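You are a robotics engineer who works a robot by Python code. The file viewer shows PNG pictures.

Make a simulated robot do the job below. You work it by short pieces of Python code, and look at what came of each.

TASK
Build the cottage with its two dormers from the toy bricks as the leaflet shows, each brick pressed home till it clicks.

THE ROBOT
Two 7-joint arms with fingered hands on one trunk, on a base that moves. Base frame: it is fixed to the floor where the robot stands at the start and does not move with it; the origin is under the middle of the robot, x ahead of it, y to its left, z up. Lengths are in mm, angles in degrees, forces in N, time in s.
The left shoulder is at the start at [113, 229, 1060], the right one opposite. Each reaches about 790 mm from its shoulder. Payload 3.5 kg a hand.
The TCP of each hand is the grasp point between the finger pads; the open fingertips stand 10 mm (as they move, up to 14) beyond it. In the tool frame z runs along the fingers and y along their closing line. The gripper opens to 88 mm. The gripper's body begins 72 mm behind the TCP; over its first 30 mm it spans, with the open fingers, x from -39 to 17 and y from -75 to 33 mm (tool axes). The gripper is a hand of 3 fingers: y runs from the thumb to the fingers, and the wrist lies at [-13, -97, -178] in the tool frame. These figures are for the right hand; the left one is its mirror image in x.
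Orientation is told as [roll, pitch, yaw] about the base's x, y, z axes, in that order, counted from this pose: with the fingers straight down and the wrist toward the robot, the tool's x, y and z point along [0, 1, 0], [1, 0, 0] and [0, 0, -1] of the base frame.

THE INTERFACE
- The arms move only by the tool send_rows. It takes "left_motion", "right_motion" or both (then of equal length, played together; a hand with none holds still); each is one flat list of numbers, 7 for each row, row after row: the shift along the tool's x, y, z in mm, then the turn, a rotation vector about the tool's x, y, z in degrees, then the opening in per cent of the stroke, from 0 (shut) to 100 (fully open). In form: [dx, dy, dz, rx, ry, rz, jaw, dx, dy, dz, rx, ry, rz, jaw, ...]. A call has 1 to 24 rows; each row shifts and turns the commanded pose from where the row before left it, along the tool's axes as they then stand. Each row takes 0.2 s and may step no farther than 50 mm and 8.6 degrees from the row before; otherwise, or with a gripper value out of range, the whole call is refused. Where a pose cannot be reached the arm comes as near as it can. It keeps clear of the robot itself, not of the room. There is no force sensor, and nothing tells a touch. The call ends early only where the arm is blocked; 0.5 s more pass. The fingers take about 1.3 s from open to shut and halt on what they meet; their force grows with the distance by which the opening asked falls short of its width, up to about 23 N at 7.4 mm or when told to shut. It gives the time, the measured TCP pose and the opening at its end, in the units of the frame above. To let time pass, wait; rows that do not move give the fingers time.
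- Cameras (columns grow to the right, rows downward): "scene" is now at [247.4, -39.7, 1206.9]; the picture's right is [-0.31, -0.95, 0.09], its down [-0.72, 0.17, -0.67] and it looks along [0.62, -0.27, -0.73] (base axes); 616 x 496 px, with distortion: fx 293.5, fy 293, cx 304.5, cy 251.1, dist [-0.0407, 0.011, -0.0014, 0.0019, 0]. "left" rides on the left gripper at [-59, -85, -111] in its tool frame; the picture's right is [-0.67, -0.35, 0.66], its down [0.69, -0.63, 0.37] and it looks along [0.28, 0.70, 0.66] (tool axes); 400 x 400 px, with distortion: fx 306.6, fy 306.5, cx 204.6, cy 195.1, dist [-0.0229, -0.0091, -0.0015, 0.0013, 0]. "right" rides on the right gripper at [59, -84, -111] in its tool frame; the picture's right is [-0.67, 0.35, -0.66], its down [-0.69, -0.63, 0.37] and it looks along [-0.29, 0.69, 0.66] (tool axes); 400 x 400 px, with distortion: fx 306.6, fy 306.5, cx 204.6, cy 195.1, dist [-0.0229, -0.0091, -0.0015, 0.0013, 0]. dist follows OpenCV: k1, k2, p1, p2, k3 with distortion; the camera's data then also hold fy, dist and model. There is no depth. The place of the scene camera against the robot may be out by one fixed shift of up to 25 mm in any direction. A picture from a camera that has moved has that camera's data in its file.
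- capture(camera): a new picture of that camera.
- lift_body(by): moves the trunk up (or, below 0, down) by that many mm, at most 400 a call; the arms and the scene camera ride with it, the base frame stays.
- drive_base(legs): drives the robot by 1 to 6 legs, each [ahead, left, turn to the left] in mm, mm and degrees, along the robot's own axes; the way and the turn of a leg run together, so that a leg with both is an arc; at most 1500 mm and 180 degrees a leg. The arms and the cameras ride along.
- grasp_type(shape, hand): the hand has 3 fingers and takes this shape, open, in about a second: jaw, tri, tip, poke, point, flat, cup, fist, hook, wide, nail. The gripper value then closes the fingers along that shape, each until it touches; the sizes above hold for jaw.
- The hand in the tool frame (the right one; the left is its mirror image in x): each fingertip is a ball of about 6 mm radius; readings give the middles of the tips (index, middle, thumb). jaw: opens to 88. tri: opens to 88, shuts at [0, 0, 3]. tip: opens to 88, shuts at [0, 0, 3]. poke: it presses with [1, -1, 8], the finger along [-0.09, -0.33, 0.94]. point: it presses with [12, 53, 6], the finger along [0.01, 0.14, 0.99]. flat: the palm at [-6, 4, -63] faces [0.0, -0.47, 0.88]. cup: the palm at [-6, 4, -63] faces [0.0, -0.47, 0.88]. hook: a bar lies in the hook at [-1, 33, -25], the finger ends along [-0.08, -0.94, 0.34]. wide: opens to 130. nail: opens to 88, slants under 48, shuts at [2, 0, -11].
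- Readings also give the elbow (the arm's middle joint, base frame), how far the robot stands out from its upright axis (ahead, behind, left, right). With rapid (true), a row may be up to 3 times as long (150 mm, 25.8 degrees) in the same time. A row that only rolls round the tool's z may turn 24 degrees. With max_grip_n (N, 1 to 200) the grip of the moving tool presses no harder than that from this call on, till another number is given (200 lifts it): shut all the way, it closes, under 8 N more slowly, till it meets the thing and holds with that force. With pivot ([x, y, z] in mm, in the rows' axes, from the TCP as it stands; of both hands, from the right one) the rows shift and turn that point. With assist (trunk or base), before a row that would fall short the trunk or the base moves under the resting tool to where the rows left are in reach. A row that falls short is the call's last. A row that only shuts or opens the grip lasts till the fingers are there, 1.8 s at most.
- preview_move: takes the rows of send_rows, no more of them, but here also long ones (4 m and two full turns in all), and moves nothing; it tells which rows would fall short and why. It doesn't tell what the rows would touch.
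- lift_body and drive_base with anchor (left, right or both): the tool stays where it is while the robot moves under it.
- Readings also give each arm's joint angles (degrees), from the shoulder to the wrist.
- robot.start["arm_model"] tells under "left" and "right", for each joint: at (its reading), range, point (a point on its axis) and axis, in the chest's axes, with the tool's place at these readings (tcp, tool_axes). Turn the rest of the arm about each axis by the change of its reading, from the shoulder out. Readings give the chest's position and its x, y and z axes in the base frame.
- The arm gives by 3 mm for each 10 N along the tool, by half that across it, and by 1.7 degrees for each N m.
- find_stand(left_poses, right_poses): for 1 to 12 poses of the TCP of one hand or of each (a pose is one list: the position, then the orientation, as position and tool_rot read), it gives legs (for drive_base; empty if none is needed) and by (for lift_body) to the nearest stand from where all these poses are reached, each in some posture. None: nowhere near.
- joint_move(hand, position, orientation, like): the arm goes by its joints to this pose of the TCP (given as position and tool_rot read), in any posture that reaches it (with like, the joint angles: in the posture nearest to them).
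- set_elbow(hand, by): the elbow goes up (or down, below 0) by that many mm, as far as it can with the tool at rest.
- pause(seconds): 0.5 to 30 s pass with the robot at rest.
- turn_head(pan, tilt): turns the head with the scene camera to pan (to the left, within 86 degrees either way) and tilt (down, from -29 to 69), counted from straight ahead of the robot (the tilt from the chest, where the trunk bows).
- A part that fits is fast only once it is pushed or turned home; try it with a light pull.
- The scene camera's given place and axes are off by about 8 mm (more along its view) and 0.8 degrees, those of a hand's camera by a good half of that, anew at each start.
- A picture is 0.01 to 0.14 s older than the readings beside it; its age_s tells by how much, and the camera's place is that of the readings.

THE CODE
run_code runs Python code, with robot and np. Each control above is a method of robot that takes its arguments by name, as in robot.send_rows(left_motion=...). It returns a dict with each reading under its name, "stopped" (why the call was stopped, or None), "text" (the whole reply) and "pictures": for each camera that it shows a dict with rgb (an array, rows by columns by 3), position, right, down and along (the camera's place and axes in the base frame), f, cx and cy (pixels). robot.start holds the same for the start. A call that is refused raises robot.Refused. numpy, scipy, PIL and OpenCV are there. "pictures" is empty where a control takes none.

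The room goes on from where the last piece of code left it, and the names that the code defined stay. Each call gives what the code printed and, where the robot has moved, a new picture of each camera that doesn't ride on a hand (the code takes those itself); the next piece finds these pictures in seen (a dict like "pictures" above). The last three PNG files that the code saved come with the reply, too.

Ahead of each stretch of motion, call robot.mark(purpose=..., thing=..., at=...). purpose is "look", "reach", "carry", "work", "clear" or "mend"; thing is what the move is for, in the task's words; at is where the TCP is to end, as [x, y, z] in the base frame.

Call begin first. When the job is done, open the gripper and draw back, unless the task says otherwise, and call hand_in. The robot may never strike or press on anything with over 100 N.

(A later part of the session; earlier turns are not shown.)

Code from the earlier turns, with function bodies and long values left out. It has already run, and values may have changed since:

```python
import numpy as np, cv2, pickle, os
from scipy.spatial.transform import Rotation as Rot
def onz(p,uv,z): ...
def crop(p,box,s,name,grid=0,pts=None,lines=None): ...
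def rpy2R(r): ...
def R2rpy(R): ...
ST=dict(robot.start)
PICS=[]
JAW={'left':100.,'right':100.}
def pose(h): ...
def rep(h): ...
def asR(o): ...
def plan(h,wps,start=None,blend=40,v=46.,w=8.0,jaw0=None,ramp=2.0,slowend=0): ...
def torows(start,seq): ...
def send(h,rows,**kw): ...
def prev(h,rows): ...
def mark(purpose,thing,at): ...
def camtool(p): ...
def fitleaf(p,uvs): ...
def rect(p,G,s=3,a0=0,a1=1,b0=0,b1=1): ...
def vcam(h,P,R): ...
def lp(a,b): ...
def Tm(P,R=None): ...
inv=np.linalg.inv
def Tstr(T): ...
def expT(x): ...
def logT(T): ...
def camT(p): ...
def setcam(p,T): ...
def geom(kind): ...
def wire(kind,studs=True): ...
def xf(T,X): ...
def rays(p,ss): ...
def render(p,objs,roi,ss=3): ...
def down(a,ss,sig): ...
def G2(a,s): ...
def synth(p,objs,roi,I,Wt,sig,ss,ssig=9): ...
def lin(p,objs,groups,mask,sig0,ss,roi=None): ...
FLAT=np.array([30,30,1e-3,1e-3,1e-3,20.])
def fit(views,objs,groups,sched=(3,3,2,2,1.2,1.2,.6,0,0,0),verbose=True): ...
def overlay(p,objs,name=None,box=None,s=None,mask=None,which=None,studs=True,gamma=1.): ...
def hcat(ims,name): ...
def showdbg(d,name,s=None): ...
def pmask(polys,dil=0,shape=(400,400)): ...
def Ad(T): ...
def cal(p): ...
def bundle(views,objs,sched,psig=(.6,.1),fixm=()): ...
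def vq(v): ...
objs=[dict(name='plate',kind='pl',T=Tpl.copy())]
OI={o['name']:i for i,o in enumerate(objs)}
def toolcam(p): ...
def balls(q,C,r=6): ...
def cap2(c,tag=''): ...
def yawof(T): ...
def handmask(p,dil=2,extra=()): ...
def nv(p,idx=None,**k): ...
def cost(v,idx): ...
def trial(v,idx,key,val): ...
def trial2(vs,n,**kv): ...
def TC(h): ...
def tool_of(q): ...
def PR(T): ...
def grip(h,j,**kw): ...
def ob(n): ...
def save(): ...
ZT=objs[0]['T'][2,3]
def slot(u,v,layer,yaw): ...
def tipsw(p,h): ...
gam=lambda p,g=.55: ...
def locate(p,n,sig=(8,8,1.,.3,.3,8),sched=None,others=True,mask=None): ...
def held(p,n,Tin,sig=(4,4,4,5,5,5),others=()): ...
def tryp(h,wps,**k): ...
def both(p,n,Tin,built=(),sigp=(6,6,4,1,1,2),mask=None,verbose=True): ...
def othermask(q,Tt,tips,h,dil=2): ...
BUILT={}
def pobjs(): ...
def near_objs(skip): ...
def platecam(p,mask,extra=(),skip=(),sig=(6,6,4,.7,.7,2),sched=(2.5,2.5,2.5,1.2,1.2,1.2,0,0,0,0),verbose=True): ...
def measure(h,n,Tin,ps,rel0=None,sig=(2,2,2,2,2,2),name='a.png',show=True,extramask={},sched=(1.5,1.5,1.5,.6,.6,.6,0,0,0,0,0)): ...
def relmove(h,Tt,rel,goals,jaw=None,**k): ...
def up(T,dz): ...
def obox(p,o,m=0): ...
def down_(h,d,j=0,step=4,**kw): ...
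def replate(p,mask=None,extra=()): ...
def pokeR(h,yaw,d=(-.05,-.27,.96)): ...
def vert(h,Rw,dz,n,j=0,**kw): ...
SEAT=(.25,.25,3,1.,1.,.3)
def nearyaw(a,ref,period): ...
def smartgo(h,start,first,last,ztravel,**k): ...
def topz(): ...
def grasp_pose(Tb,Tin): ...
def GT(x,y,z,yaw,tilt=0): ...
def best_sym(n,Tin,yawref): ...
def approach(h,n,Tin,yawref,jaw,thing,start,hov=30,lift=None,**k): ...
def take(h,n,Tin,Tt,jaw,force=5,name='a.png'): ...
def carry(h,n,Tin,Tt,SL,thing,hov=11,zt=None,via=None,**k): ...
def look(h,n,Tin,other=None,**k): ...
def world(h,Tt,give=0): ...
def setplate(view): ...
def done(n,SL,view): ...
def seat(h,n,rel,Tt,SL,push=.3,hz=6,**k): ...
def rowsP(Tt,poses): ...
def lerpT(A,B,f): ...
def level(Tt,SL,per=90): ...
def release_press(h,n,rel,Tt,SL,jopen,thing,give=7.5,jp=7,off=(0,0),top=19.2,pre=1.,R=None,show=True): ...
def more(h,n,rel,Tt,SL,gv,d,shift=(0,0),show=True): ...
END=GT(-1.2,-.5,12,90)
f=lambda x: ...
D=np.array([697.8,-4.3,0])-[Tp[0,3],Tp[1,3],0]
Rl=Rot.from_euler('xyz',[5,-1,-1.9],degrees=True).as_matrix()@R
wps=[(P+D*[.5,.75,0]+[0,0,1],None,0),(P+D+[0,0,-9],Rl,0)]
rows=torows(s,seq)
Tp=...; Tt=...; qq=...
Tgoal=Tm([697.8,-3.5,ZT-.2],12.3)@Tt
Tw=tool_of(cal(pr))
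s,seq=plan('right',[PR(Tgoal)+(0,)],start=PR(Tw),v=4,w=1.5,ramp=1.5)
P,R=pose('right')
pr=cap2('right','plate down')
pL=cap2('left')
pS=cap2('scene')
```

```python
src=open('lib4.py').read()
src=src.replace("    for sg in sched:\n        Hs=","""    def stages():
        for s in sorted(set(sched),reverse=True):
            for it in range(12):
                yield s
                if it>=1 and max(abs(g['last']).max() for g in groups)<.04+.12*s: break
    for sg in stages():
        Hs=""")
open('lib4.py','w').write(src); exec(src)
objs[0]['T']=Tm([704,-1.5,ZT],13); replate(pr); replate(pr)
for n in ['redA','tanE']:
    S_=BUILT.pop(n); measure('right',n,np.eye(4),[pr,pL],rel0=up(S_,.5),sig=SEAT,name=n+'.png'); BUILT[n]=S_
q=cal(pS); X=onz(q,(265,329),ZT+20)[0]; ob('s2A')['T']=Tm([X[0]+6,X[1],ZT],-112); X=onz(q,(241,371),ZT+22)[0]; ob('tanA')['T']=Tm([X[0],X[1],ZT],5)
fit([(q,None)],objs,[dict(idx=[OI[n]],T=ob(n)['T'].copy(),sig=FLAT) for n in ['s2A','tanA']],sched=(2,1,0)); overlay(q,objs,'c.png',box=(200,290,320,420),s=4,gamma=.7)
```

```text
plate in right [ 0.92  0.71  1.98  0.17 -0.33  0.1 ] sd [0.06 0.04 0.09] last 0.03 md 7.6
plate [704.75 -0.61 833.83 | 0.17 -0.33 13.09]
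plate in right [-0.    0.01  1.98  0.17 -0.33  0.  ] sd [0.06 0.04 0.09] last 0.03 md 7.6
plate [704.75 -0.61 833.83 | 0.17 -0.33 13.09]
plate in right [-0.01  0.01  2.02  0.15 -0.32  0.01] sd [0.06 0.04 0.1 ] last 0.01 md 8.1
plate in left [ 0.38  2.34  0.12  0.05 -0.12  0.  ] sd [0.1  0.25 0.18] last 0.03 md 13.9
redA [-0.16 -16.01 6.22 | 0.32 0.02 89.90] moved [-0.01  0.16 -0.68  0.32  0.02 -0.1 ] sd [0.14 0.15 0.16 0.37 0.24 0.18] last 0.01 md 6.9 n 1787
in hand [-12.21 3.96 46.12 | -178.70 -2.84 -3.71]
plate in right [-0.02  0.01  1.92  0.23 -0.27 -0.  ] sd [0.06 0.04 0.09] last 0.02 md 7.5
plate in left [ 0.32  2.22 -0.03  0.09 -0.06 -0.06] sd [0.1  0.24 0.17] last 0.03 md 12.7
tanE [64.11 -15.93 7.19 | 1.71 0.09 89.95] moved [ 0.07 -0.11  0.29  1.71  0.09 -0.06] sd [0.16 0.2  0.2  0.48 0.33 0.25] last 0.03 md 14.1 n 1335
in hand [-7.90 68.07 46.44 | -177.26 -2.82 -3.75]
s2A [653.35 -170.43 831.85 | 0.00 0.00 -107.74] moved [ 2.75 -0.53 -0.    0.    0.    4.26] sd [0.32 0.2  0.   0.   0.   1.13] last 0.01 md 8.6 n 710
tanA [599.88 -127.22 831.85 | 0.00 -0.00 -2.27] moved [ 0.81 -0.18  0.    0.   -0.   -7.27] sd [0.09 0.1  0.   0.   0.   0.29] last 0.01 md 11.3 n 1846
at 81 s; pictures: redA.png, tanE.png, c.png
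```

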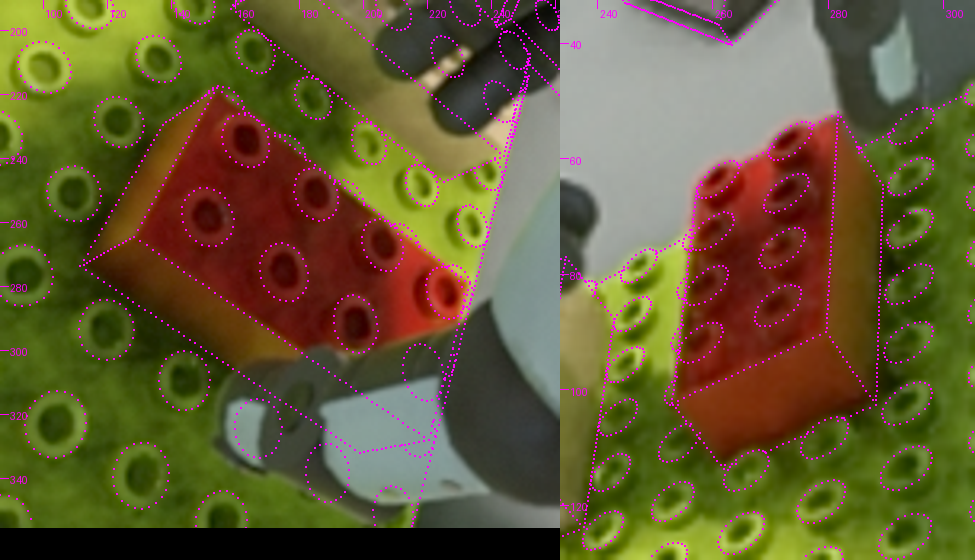

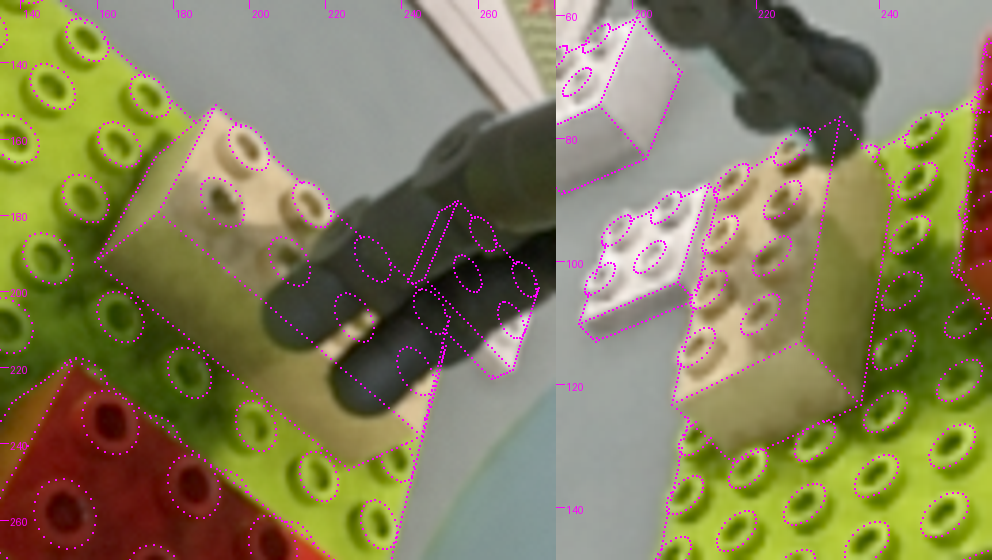

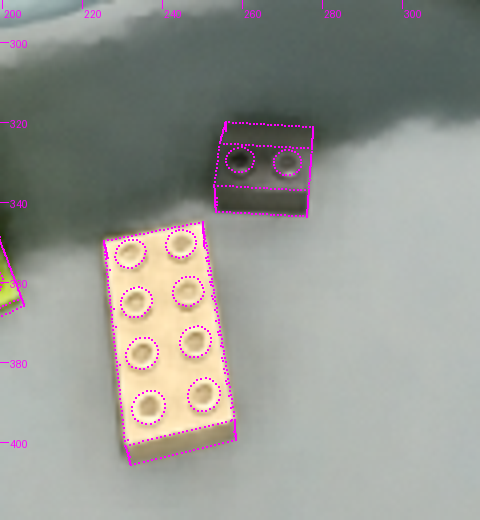

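```python
save(); SL=BUILT.pop('tanE'); Tt=tool_of(platecam(pr,handmask(pr),[dict(name='tanE',kind='b4',T=SL)],['tanE'])); print(Tstr(Tt))
R=rpy2R([0,0,0]); th=np.array([0,-37.5,2.3]); C=xf(SL,[0,0,19.2+6])-R@th
mark('mend','tan brick',xf(objs[0]['T'],C))
s,seq=plan('right',[(C+[0,0,14],R,70),(C+[0,0,-5],R,70)],start=PR(Tt),v=22,blend=10,ramp=2,slowend=2); rows=torows(s,seq); print(len(rows)); send('right',rows); rep('right'); zc=C[2]-5
rel,Tt,views=look('right','tanE',np.eye(4),rel0=up(SL,.5),sig=SEAT); gv=Tt[2,3]-zc; print('give',gv,'thumb',xf(Tt,ST['right_fingertips'][2]))
```

```text
plate in right [-0.02  0.01  1.92  0.23 -0.27 -0.  ] sd [0.06 0.04 0.09] last 0.02 md 7.5
[-4.13 -5.77 52.95 | 179.15 -2.79 86.25]
9
right t 83.1 P [808.6, 6.9, 866.4] rot [0.3, 0.0, 13.0] w 62.1 tips [[5.0, 36.3, 3.9], [-9.7, 35.9, 3.6], [-0.5, -38.3, 2.3]] q [99.4, 17.4, -63.2, 75.0, 76.6, -96.5, 93.2] stopped None
plate in right [-1.26 -0.31  0.9   0.36  0.17  0.05] sd [0.07 0.08 0.32] last 0.03 md 7.9
plate in left [ 0.86  0.37  0.29  0.03  0.06 -0.04] sd [0.06 0.19 0.14] last 0.03 md 10.0
tanE [63.98 -16.03 6.65 | 0.04 0.34 90.04] moved [-0.03  0.02 -0.25  0.04  0.34  0.04] sd [0.09 0.08 0.15 0.23 0.18 0.11] last 0.01 md 6.3 n 1175
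in hand [-0.23 -39.44 25.89 | -179.84 -0.25 -0.10]
tool [103.36 -15.80 32.63 | 179.87 0.09 89.94]
give 3.7257938946279197 thumb [ 65.06 -16.27  30.24]
at 83 s; pictures: scene, a.png
```

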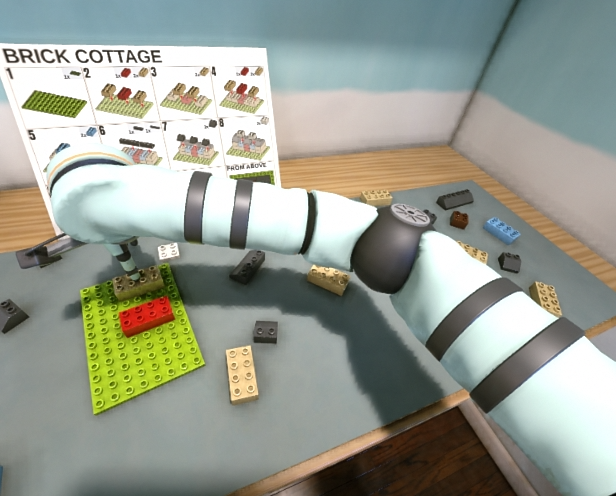

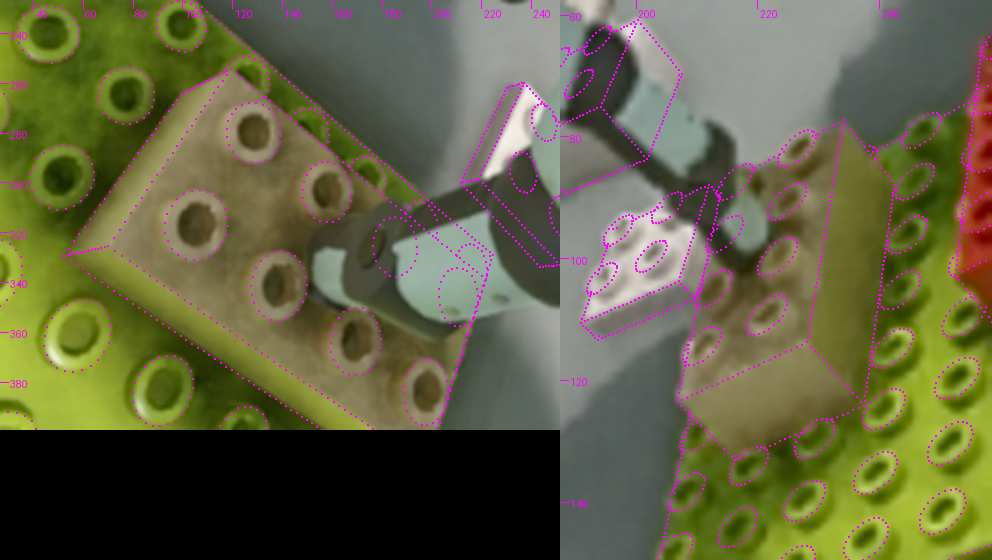

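```python
rel,Tt,views,gv=more('right','tanE',rel,Tt,SL,gv,6,(-.5,0)); print('thumb',xf(Tt,ST['right_fingertips'][2])); print(robot.preview_move(right_motion=[0,0,0,0,0,0,70])['text'],xf(tool_of(cal(PICS[-2])),ST['right_fingertips']))
```

```text
right t 83.9 P [808.2, 7.0, 863.8] rot [0.4, 0.5, 13.1] w 61.5 tips [[5.0, 36.3, 3.9], [-9.9, 37.2, 3.0], [-0.5, -37.9, 1.8]] q [99.4, 17.0, -63.1, 74.3, 76.9, -96.5, 92.8] stopped None
plate in right [-0.54  0.21  1.94  0.38  0.14  0.05] sd [0.07 0.08 0.31] last 0.03 md 7.7
plate in left [ 0.86  0.28  0.32  0.03  0.06 -0.03] sd [0.06 0.19 0.13] last 0.03 md 10.5
tanE [63.95 -15.99 6.66 | 0.08 0.21 89.98] moved [ 0.01  0.05 -0.54  0.08  0.21 -0.02] sd [0.1  0.09 0.15 0.24 0.19 0.11] last 0.03 md 6.9 n 1145
in hand [-1.28 -38.65 24.75 | 179.64 -0.22 -0.10]
tool [102.79 -14.80 31.11 | -179.56 -0.02 89.88]
height above home 0.26, give 8.2
thumb [ 64.88 -15.22  29.6 ]
every row is in reach
right fingertips at the last pose, as now bent (base frame): [[842.0, 20.0, 853.0], [847.0, 6.0, 854.0], [772.0, -2.0, 854.0]] [[841.95  21.31 860.31]
 [846.19   6.99 861.1 ]
 [770.93  -0.78 863.13]]
at 84 s; pictures: scene, a.png
```

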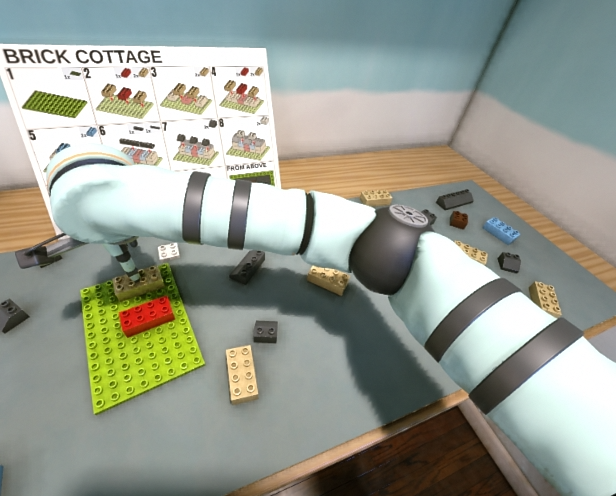

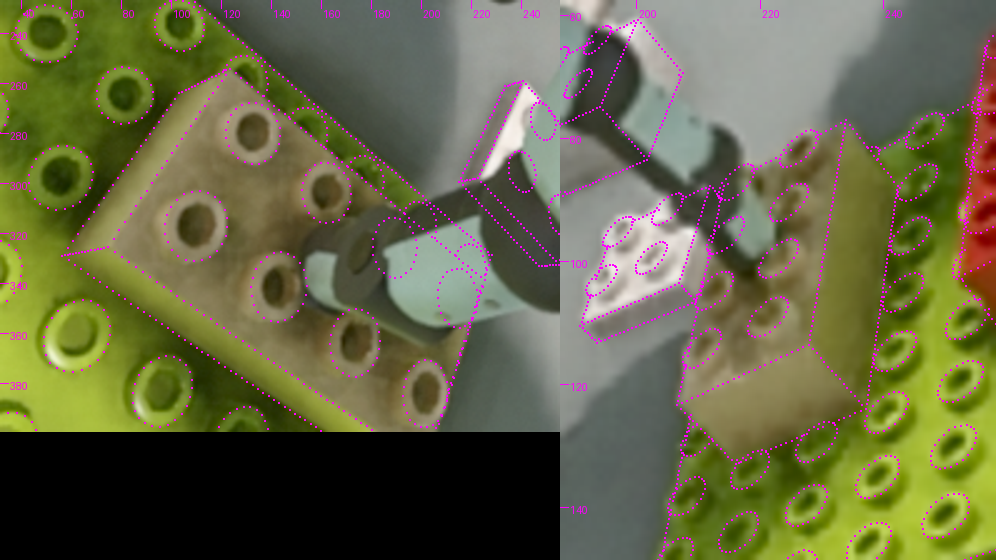

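```python
done('tanE',SL,views[0])
def liftoff(h,gv,dz=16,j=None,check=True):
    P,R=pose(h); mark('clear','brick',P+[0,0,dz]); j=JAW[h] if j is None else j
    send(h,[list(R.T@np.array([0,0,d]))+[0,0,0,j] for d in (gv*.7,gv*.3+dz*.3,dz*.7)]); rep(h)
    p=cap2(h,'lift off'); q=platecam(p,handmask(p)); Tt=tool_of(q); print(Tstr(Tt)); return Tt,q
Tt,q=liftoff('right',gv); overlay(q,pobjs(),'a.png',box=(0,150,300,400),s=2,gamma=.7)
```

```text
plate [704.17 -0.54 833.79 | 0.38 0.14 13.14]
right t 84.8 P [808.2, 7.8, 881.4] rot [0.2, -0.4, 13.0] w 63.4 tips [[5.0, 36.3, 3.9], [-9.9, 37.2, 3.0], [0.1, -36.5, 3.0]] q [100.8, 17.9, -62.4, 75.8, 78.0, -98.5, 94.0] stopped None
plate in right [-1.15 -0.67 -0.33  0.34  0.11  0.  ] sd [0.06 0.07 0.2 ] last 0.02 md 7.6
[102.80 -15.58 47.98 | 179.51 0.09 89.84]
at 85 s; pictures: scene, a.png
```

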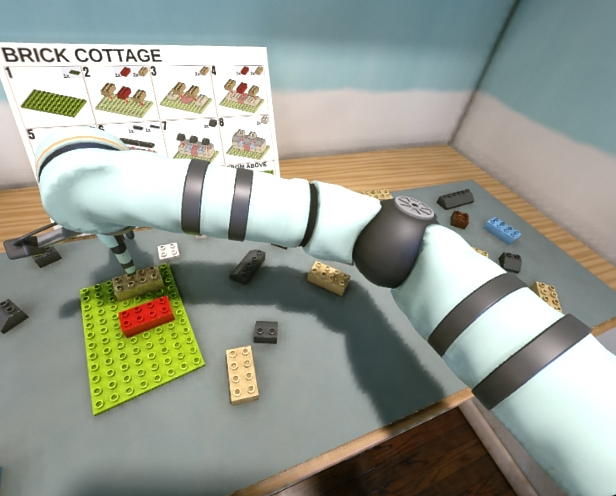

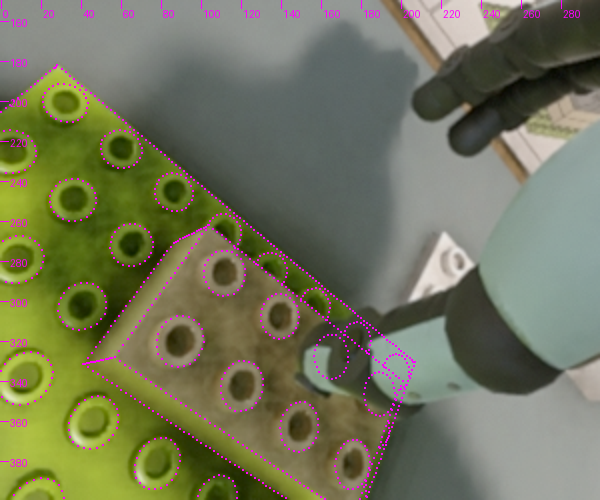

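```python
Tt=approach('right','tanA',END,0,90,'tan brick',PR(tool_of(cal(PICS[-1]))),lift=16)
```

```text
grasp [ 600.43 -126.04  843.85] [ 0.   -0.   -2.27]
9 rows; err [3.17 1.34 3.05]
right t 87.2 P [603.6, -124.7, 876.9] rot [-0.1, 0.0, -2.1] w 80.8 tips [[5.5, 45.2, 3.7], [-8.6, 45.0, 4.6], [0.1, -45.9, 2.1]] q [110.5, 40.4, -78.9, 136.4, 107.2, -125.8, 165.1] stopped None
tanA [598.60 -128.07 833.42 | -0.12 -0.13 -2.09] moved [-1.24 -0.9   1.57 -0.12 -0.13  0.18] sd [0.26 0.18 0.37 0.25 0.24 0.2 ] last 0.03 md 5.9 n 8228
in tool [-3.03 -2.57 42.94 | 179.91 0.19 90.04]
at 87 s; pictures: scene, a.png
```

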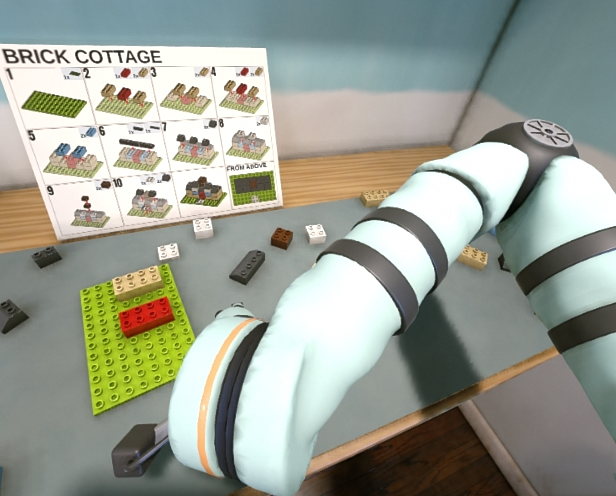

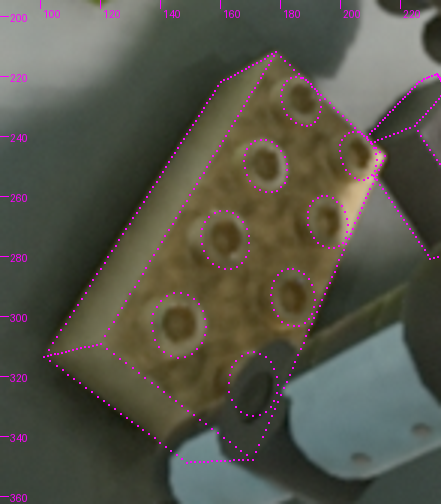

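```python
Tt,Tin=take('right','tanA',END,Tt,86)
p=PICS[-1]; crop(gam(p,.6),(110,160,310,380),3.5,'b.png',lines=balls(toolcam(p),p['st']['right_fingertips']))
```

```text
right t 89.6 P [601.2, -126.4, 845.7] rot [0.0, -0.1, -1.9] w 53.5 tips [[5.1, 30.8, 3.4], [-8.4, 32.1, 3.7], [-0.1, -37.9, 1.3]] q [106.8, 38.8, -82.7, 136.7, 101.1, -125.7, 166.7] stopped None
tanA [596.41 -128.97 832.41 | -0.62 -0.21 -1.40] moved [-2.18 -0.95 -0.96 -0.5  -0.08  0.69] sd [0.45 0.22 0.42 0.38 0.47 0.23] last 0.01 md 5.8 n 7212
in hand [-1.99 -3.23 11.90 | 179.39 0.14 89.28]
at 90 s; pictures: scene, a.png, b.png
```

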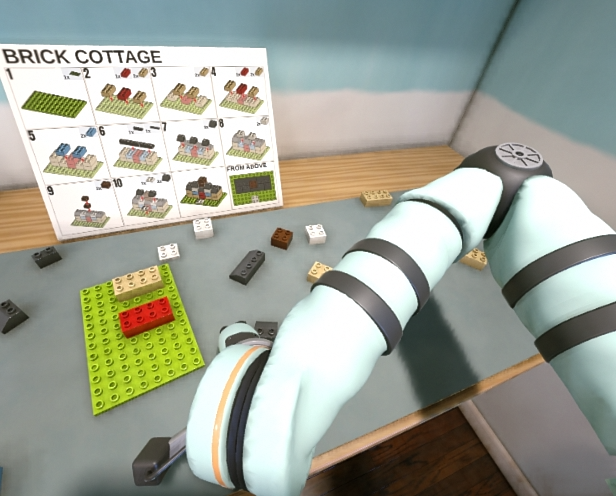

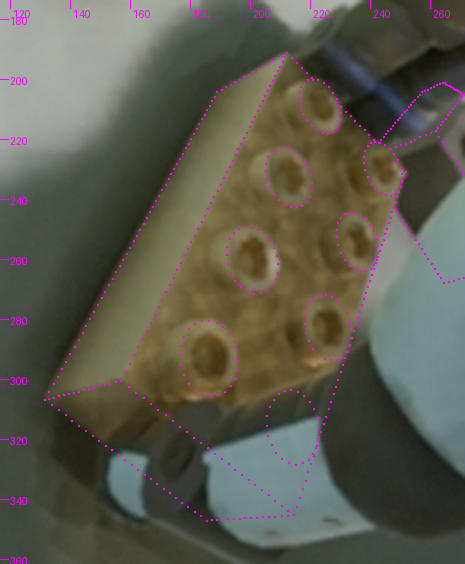

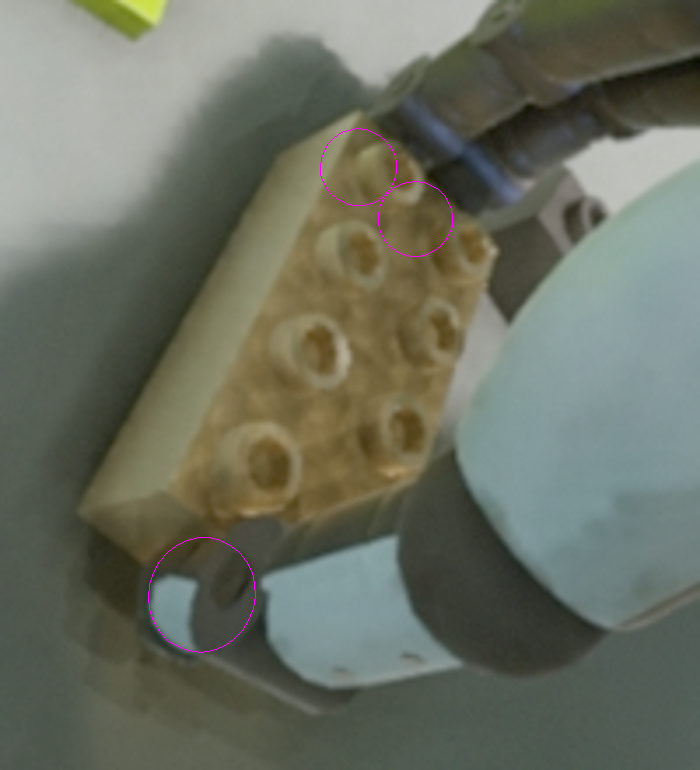

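```python
SL=slot(-64,-16,0,90); 
def fitslot(SL,Tin,n,yawref):
    per={'b4':180,'b2':90,'wp':90}.get(ob(n)['kind'],360); c=[SL@Tm([0,0,0],a) for a in range(0,360,per)]
    return min(c,key=lambda S:abs((R2rpy((S@inv(Tin))[:3,:3])[2]-yawref+180)%360-180))
SL=fitslot(SL,Tin,'tanA',90)
mark('carry','tan brick',(objs[0]['T']@SL@inv(Tin))[:3,3])
send('right',[[0,0,-d,0,0,0,0] for d in (4,9,12,10)]); rep('right')
p=cap2('right','lift'); q,o,Tin=held(p,'tanA',Tin); overlay(q,o,'a.png',s=3,gamma=.7); Tt=tool_of(q)
```

```text
right t 90.9 P [599.2, -128.0, 878.7] rot [0.0, 0.0, -2.2] w 54.1 tips [[5.1, 30.8, 3.4], [-8.2, 28.1, 2.7], [0.5, -36.7, 3.0]] q [111.7, 40.9, -79.1, 137.4, 108.1, -125.3, 165.8] stopped None
tanA [591.79 -129.12 861.58 | -0.53 0.85 -5.64] moved [-1.87  0.48 -4.    0.06  0.73 -4.25] sd [0.39 0.16 0.38 0.28 0.39 0.18] last 0.00 md 5.5 n 7249
in hand [-1.46 -5.16 15.94 | 179.51 -0.70 93.50]
at 91 s; pictures: scene, a.png
```

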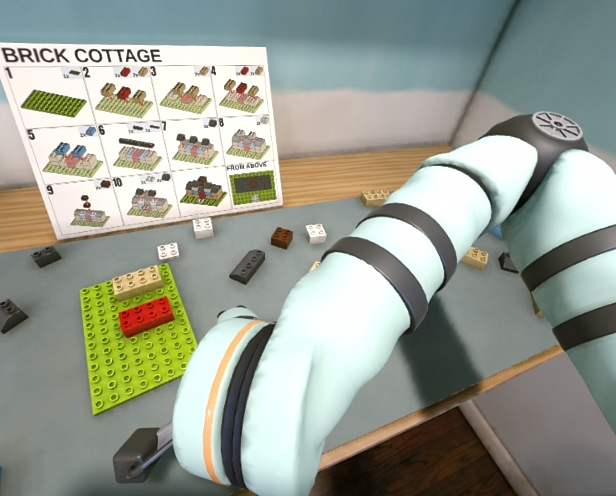

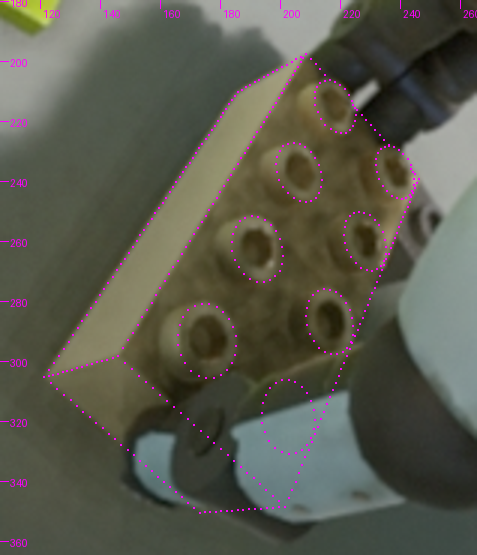

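```python
def carry2(h,n,Tin,Tt,SL,thing,hov=9,zt=None,**k):
    Tg=objs[0]['T']@SL@inv(Tin); P,R=PR(Tg); print('goal',P,R2rpy(R)); zt=zt or max(topz()+Tin[2,3]+20,P[2]+hov+20); P0,R0_=PR(Tt)
    smartgo(h,(P0,R0_),[(np.array([P0[0],P0[1],max(P0[2]+4,zt-10)]),None,None)],[(np.array([P[0],P[1],zt]),R,None),(P+[0,0,hov],R,None)],zt,blend=k.pop('blend',30),ramp=2.,slowend=.5,**k)
carry2('right','tanA',Tin,Tt,SL,'tan brick')
rel,Tt,views=look('right','tanA',Tin,sig=(3,3,3,3,3,3))
```

```text
goal [642.78 -26.31 854.27] [  0.44  -0.73 106.64]
17 rows; err [ 1.12 -0.69  3.63]
right t 94.7 P [643.9, -27.0, 866.9] rot [0.5, -0.5, 106.5] w 54.3 tips [[5.1, 30.8, 3.4], [-9.4, 28.1, 3.8], [0.5, -36.7, 3.0]] q [79.4, 24.0, -43.1, 99.1, 115.8, -100.1, 5.2] stopped None
plate in right [ 1.82 -1.31  0.16  0.12  0.01  0.05] sd [0.06 0.07 0.07] last 0.01 md 7.3
plate in left [ 1.39  0.88 -0.22 -0.04  0.04 -0.17] sd [0.09 0.2  0.14] last 0.03 md 10.7
tanA [-63.82 -15.72 17.90 | -0.83 0.82 89.67] moved [-0.32  0.02 -0.08 -0.74  0.51 -0.25] sd [0.17 0.1  0.16 0.28 0.24 0.15] last 0.03 md 9.2 n 518
in hand [-1.43 -5.48 16.03 | 178.77 -1.20 93.76]
tool [-65.47 -10.45 33.97 | 179.60 -0.37 -176.57]
at 95 s; pictures: scene, a.png
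```

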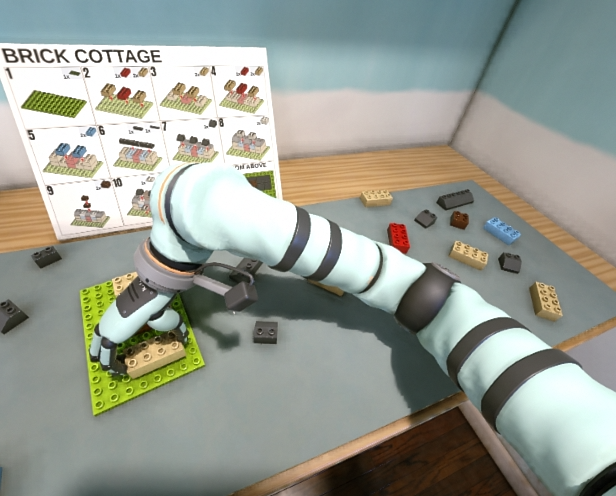

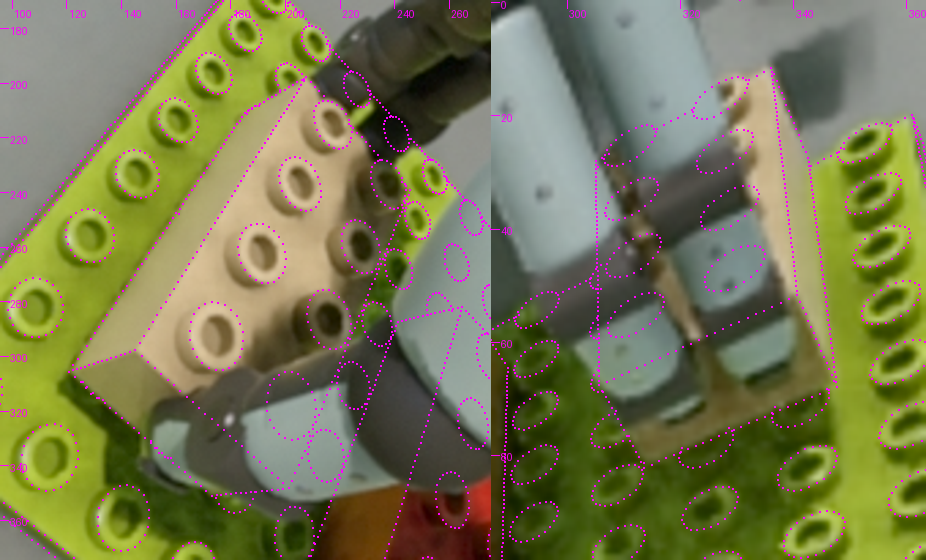

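```python
rel,Tt,views=seat('right','tanA',rel,Tt,SL,other=['left','scene'])
```

```text
right t 96.0 P [644.9, -27.0, 855.4] rot [1.0, -1.5, 106.9] w 53.6 tips [[5.1, 30.8, 3.4], [-8.4, 30.5, 4.5], [1.6, -36.7, 2.9]] q [77.7, 23.4, -43.0, 98.1, 115.3, -99.4, 2.9] stopped None
plate in right [ 0.39 -1.34  1.6   0.02  0.19 -0.66] sd [0.05 0.07 0.06] last 0.03 md 7.5
plate in left [ 1.48  2.17 -0.26 -0.05  0.05 -0.78] sd [0.08 0.19 0.13] last 0.01 md 11.5
plate in scene [ 1.04  1.28 -0.27  0.02 -0.08 -0.67] sd [0.38 0.18 0.6 ] last 0.02 md 13.2
tanA [-63.63 -16.10 9.59 | -0.09 0.72 89.81] moved [ 0.55  1.05  3.59  0.13  0.86 -0.89] sd [0.14 0.11 0.12 0.29 0.22 0.14] last 0.03 md 14.2 n 1400
in hand [-0.36 -4.75 12.48 | 178.89 -2.05 94.67]
tool [-64.13 -11.68 22.19 | 178.59 -0.91 -175.53]
at 96 s; pictures: scene, a.png
```

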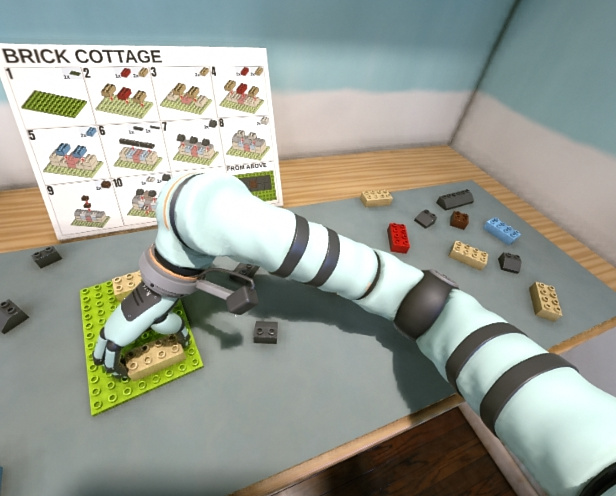

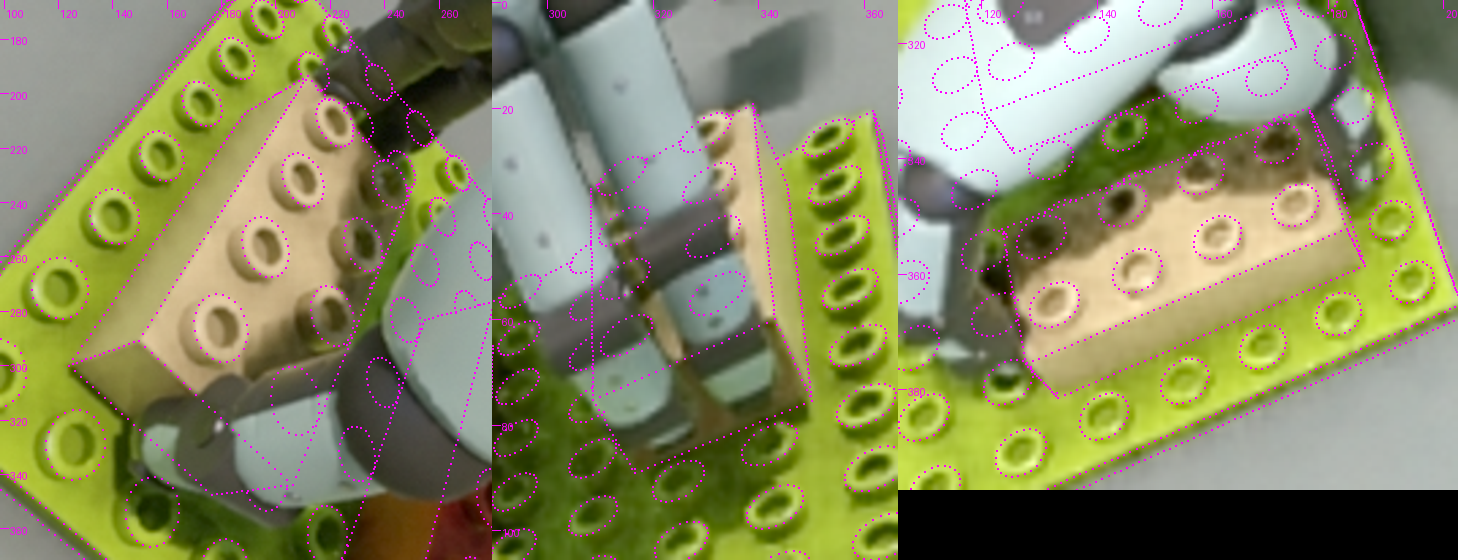

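```python
lib11 = r'''
def thumb_at(j): return np.array([0,-(6.5+.443*j),2.4])
def cmd_give(h,p):
    import re
    t=robot.preview_move(**{h+'_motion':[0,0,0,0,0,0,JAW[h]]})['text']; A=np.array(eval(t[t.find('[['):t.find(']]')+2]))
    return (xf(tool_of(cal(p)),p['st'][h+'_fingertips'])-A).mean(0)
def thumb_press(h,n,rel,Tt,SL,jopen,thing,give=9.5,jp=70,off=(0,0),zc=4.2,top=19.2,R=None,clear=0,other=None,release=True,shift=None):
    R=level(Tt,SL) if R is None else R; C=xf(SL,[off[0],off[1],top+zc])-R@thumb_at(jp); lift=max(rel[2,3]-SL[2,3],0)
    zu=SL[2,3]+lift+top+4+9.5+4+clear; U=Tm([C[0],C[1],max(zu,C[2]+lift+8)],R); ctr=(inv(Tt)@rel)[1,3] if shift is None else shift
    mark('work',thing,xf(objs[0]['T'],C)); poses=[]; B=Tt
    if release:
        B=Tm(Tt[:3,3]+Tt[:3,:3]@[0,np.clip(ctr+.7,-4,4)*.7,0]+[0,0,1.5],Tt[:3,:3]); poses=[(Tt,jopen),(B,jopen)]
    V=Tm([B[0,3],B[1,3],U[2,3]+1],lerpT(B,U,.3)[:3,:3])
    s,seq=plan(h,[PR(V)+(jopen,),PR(U)+(jp,),(C+[0,0,lift+3],R,jp)],start=PR(B),v=20,w=7,blend=7,ramp=1.2,jaw0=jopen)
    poses+=[(Tm(P,Rr),j) for P,Rr,j in seq]; z0=lift+3; k=int(np.ceil((z0+give)/3.6))
    poses+=[(Tm(C+[0,0,z0-(z0+give)*np.sin(np.pi/2*(i+1)/k)**1.15],R),jp) for i in range(k)]
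    rows=rowsP(Tt,poses); t=prev(h,rows)
    if not t.startswith('every row'): print(t); raise RuntimeError('unreachable')
    send(h,rows); rep(h)
    rel,Tt,views=look(h,n,inv(Tt)@rel,other=other,rel0=up(SL,.8),sig=SEAT); gv=Tt[2,3]-(C[2]-give)
    print('height above home %.2f, give %.1f'%(rel[2,3]-SL[2,3],gv),'thumb',xf(inv(SL)@Tt,ST[h+'_fingertips'][2])); return rel,Tt,views,gv
'''
open('lib11.py','w').write(lib11); exec(lib11)
setplate(views[0])
rel,Tt,views,gv=thumb_press('right','tanA',rel,Tt,SL,88,'tan brick',other=['left','scene'])
```

```text
plate [704.85 -1.76 833.44 | 0.02 0.19 12.48]
right t 99.5 P [636.1, 6.5, 863.2] rot [-0.3, 1.0, 102.4] w 60.4 tips [[5.2, 37.1, 3.7], [-9.3, 37.5, 2.7], [0.0, -36.8, 2.4]] q [82.4, 19.8, -46.8, 96.9, 109.2, -96.7, 10.5] stopped None
plate in right [-0.23  1.48  1.83  0.05  0.03 -0.05] sd [0.06 0.08 0.1 ] last 0.03 md 7.8
plate in left [ 2.41  2.27 -0.48 -0.13 -0.12 -0.11] sd [0.09 0.2  0.15] last 0.02 md 11.1
plate in scene [ 0.11  2.95 -0.85  0.05  0.49 -0.1 ] sd [0.88 0.69 1.64] last 0.02 md 14.4
tanA [-63.80 -15.95 6.29 | -0.09 -0.13 90.11] moved [ 0.05 -0.2  -0.91 -0.09 -0.13  0.11] sd [0.08 0.08 0.1  0.21 0.17 0.1 ] last 0.01 md 15.6 n 754
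in hand [-0.36 -38.14 24.91 | -179.69 1.31 89.89]
tool [-64.32 22.69 30.41 | -178.82 0.40 180.00]
height above home -0.11, give 7.7 thumb [ 1.85  0.32 22.37]
at 100 s; pictures: scene, a.png
```

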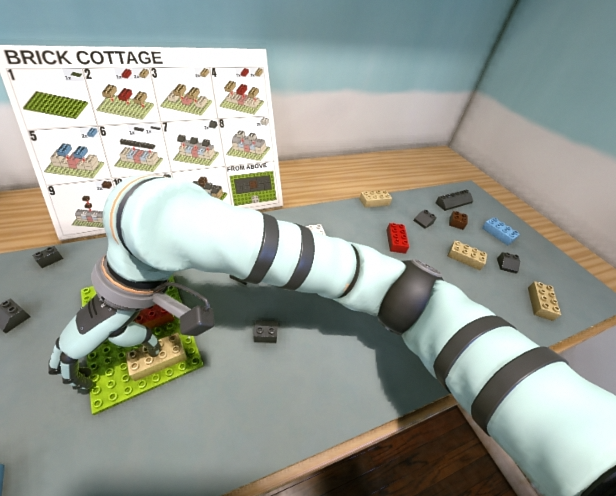

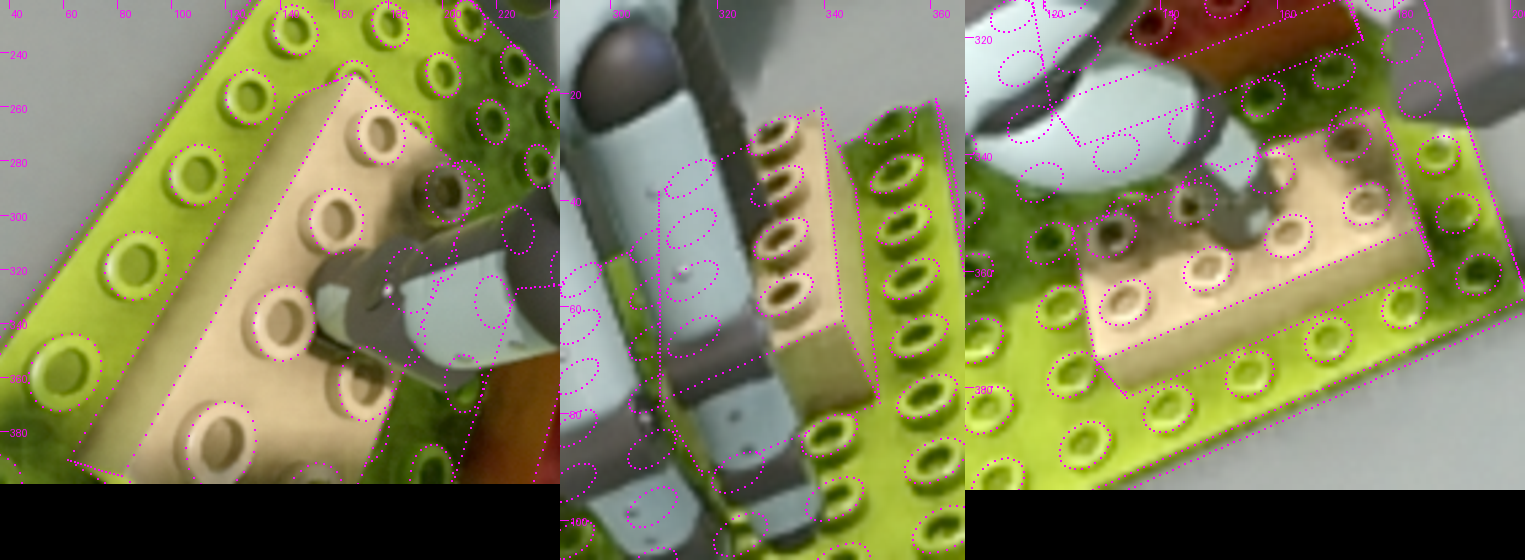

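```python
done('tanA',SL,views[0])
Tt=approach('right','tanB',END,45,90,'tan brick',world('right',Tt,gv),lift=46)
```

```text
plate [704.30 -0.37 833.68 | 0.05 0.03 12.44]
grasp [ 720.19 -289.95  843.85] [ 0.    0.   46.18]
11 rows; err [ 2.11 -2.25 -7.55]
right t 102.9 P [722.3, -292.2, 866.3] rot [1.2, -0.3, 46.4] w 79.5 tips [[5.3, 45.2, 3.7], [-9.3, 44.9, 2.2], [0.3, -45.8, 2.1]] q [54.9, 64.7, -23.2, 118.5, 101.9, -87.9, 34.7] stopped None
tanB [721.75 -292.78 831.75 | 0.27 -0.33 46.25] moved [-0.46 -1.89 -0.1   0.27 -0.33  0.07] sd [0.22 0.15 0.26 0.22 0.2  0.14] last 0.02 md 8.0 n 8959
in tool [0.51 -0.58 34.01 | 179.02 0.12 90.13]
at 103 s; pictures: scene, a.png
```

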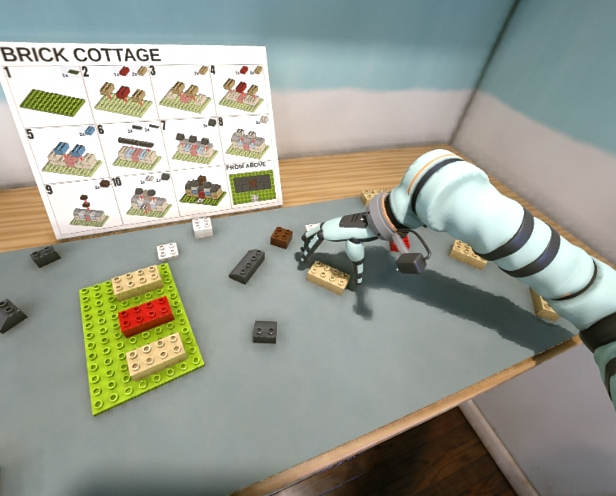

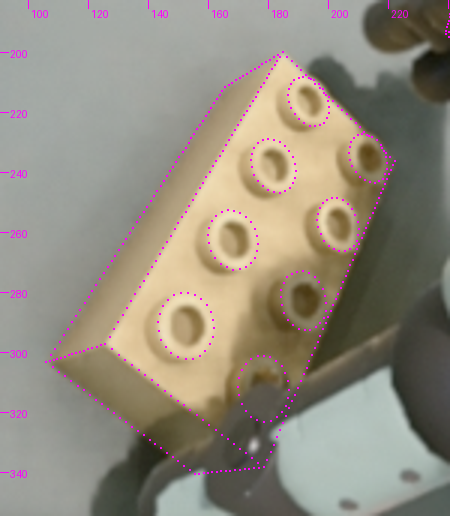

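```python
CMD={}
_send0=send
def send(h,rows,**kw):
    r=_send0(h,rows,**kw)
    if h in CMD:
        T=CMD[h]
        for row in rows: T=T@expT(np.array(row[:6],float))
        CMD[h]=T
    return r
def sync(h,T): CMD[h]=T.copy()
def cmdstart(h):
    """commanded pose: tracked rotation, position checked against the preview"""
    t=robot.preview_move(**{h+'_motion':[0,0,0,0,0,0,JAW[h]]})['text']; A=np.array(eval(t[t.find('[['):t.find(']]')+2]))
    T=CMD[h].copy(); d=(A-xf(T,ST[h+'_fingertips'])).mean(0); print('aim minus tracked',d); T[:3,3]+=d; CMD[h]=T; return PR(T)
sync('right',Tt)
Tt,Tin=take('right','tanB',END,Tt,86)
assert abs(Tin[2,3]-13)<3.5 and 45<ST['right_gripper_width']<62
SL=fitslot(slot(-32,-16,0,90),Tin,'tanB',90); Tin=GT(-1.4,-4.8,15.8,np.sign(yawof(Tin))*90+2.5) if yawof(Tin)>0 else None
carry('right','tanB',Tin,Tt,SL,'tan brick',hov=19.2+8)
rel,Tt,views=look('right','tanB',Tin,sig=(3,3,3,3,3,4),other=['left','scene'])
```

```text
right t 105.1 P [722.1, -290.8, 844.8] rot [0.0, -0.4, 45.9] w 59.9 tips [[5.4, 32.9, 3.1], [-9.1, 30.9, 2.9], [1.2, -38.5, 3.5]] q [52.3, 63.4, -24.1, 119.5, 96.8, -86.1, 34.3] stopped None
tanB [720.93 -293.19 834.92 | 1.81 -1.05 44.49] moved [-0.78  0.49  3.22  1.5  -0.84 -1.73] sd [0.86 0.55 0.79 0.82 0.83 0.46] last 0.03 md 16.9 n 6885
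in hand [-1.32 -1.45 8.78 | -178.30 0.78 91.37]
Traceback (most recent call last):
  File "code84", line 18, in <module>
    assert abs(Tin[2,3]-13)<3.5 and 45<ST['right_gripper_width']<62
           ^^^^^^^^^^^^^^^^^^^^^^^^^^^^^^^^^^^^^^^^^^^^^^^^^^^^^^^^
AssertionError
at 105 s; pictures: scene, a.png
```

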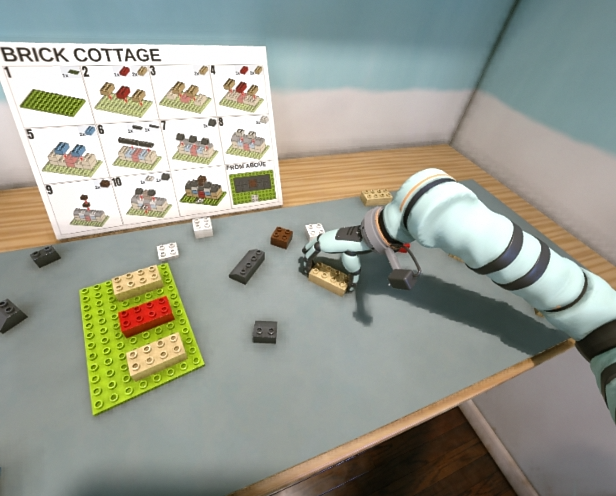

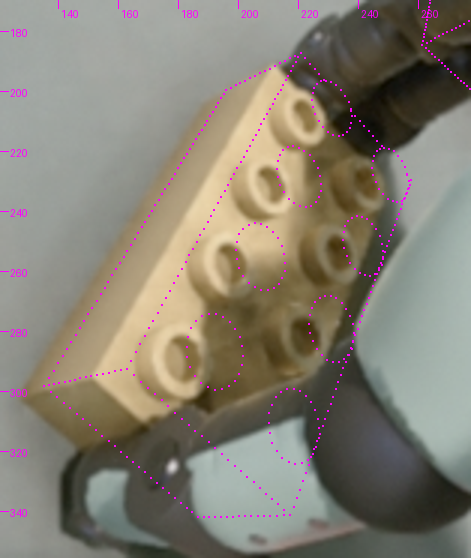

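```python
def score(q,m,o,i=0):
    b=obox(q,o[i],10); r=lin(q,o,[([i],o[i]['T'])],m,0,2,roi=b); return r[0][0][2]
def held2(p,n,Tin,others=(),dz=(0,4,-3),verbose=True):
    q=cal(p); m=handmask(p); best=None
    for d in dz:
        o=[dict(ob(n),T=tool_of(q)@Tm([0,0,d])@Tin)]+[dict(x) for x in others]; g=[dict(idx=[0],T=o[0]['T'].copy(),sig=(5,5,6,5,5,6),name=n)]; fit([(q,m)],o,g,verbose=False)
        s=g[0].get('md',99)
        if best is None or s<best[0]-.3: best=(s,o)
        if s<7.5: break
    Tn=inv(tool_of(q))@best[1][0]['T']; print('in hand',Tstr(Tn),'md %.1f'%best[0],'world',Tstr(best[1][0]['T'])); return q,best[1],Tn
p=cap2('right','grip'); q,o,Tin=held2(p,'tanB',GT(-1.4,-3,13,90))
hcat([overlay(q,o,box=(110,160,310,380),s=3,gamma=.7),crop(gam(p,.6),(110,160,310,380),3,None,lines=balls(toolcam(p),p['st']['right_fingertips']))],'a.png')
print(robot.preview_move(right_motion=[0,0,0,0,0,0,0])['text'], Tstr(tool_of(q)))
```

```text
in hand [-0.17 -3.25 12.54 | -179.97 0.61 91.40] md 8.2 world [718.86 -293.67 831.15 | 0.13 -0.88 44.46]
every row is in reach
right fingertips at the last pose, as now bent (base frame): [[740.0, -263.0, 841.0], [749.0, -275.0, 842.0], [693.0, -318.0, 841.0]] [720.98 -291.28 843.71 | 179.72 -0.10 135.86]
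at 105 s; pictures: scene, a.png
```

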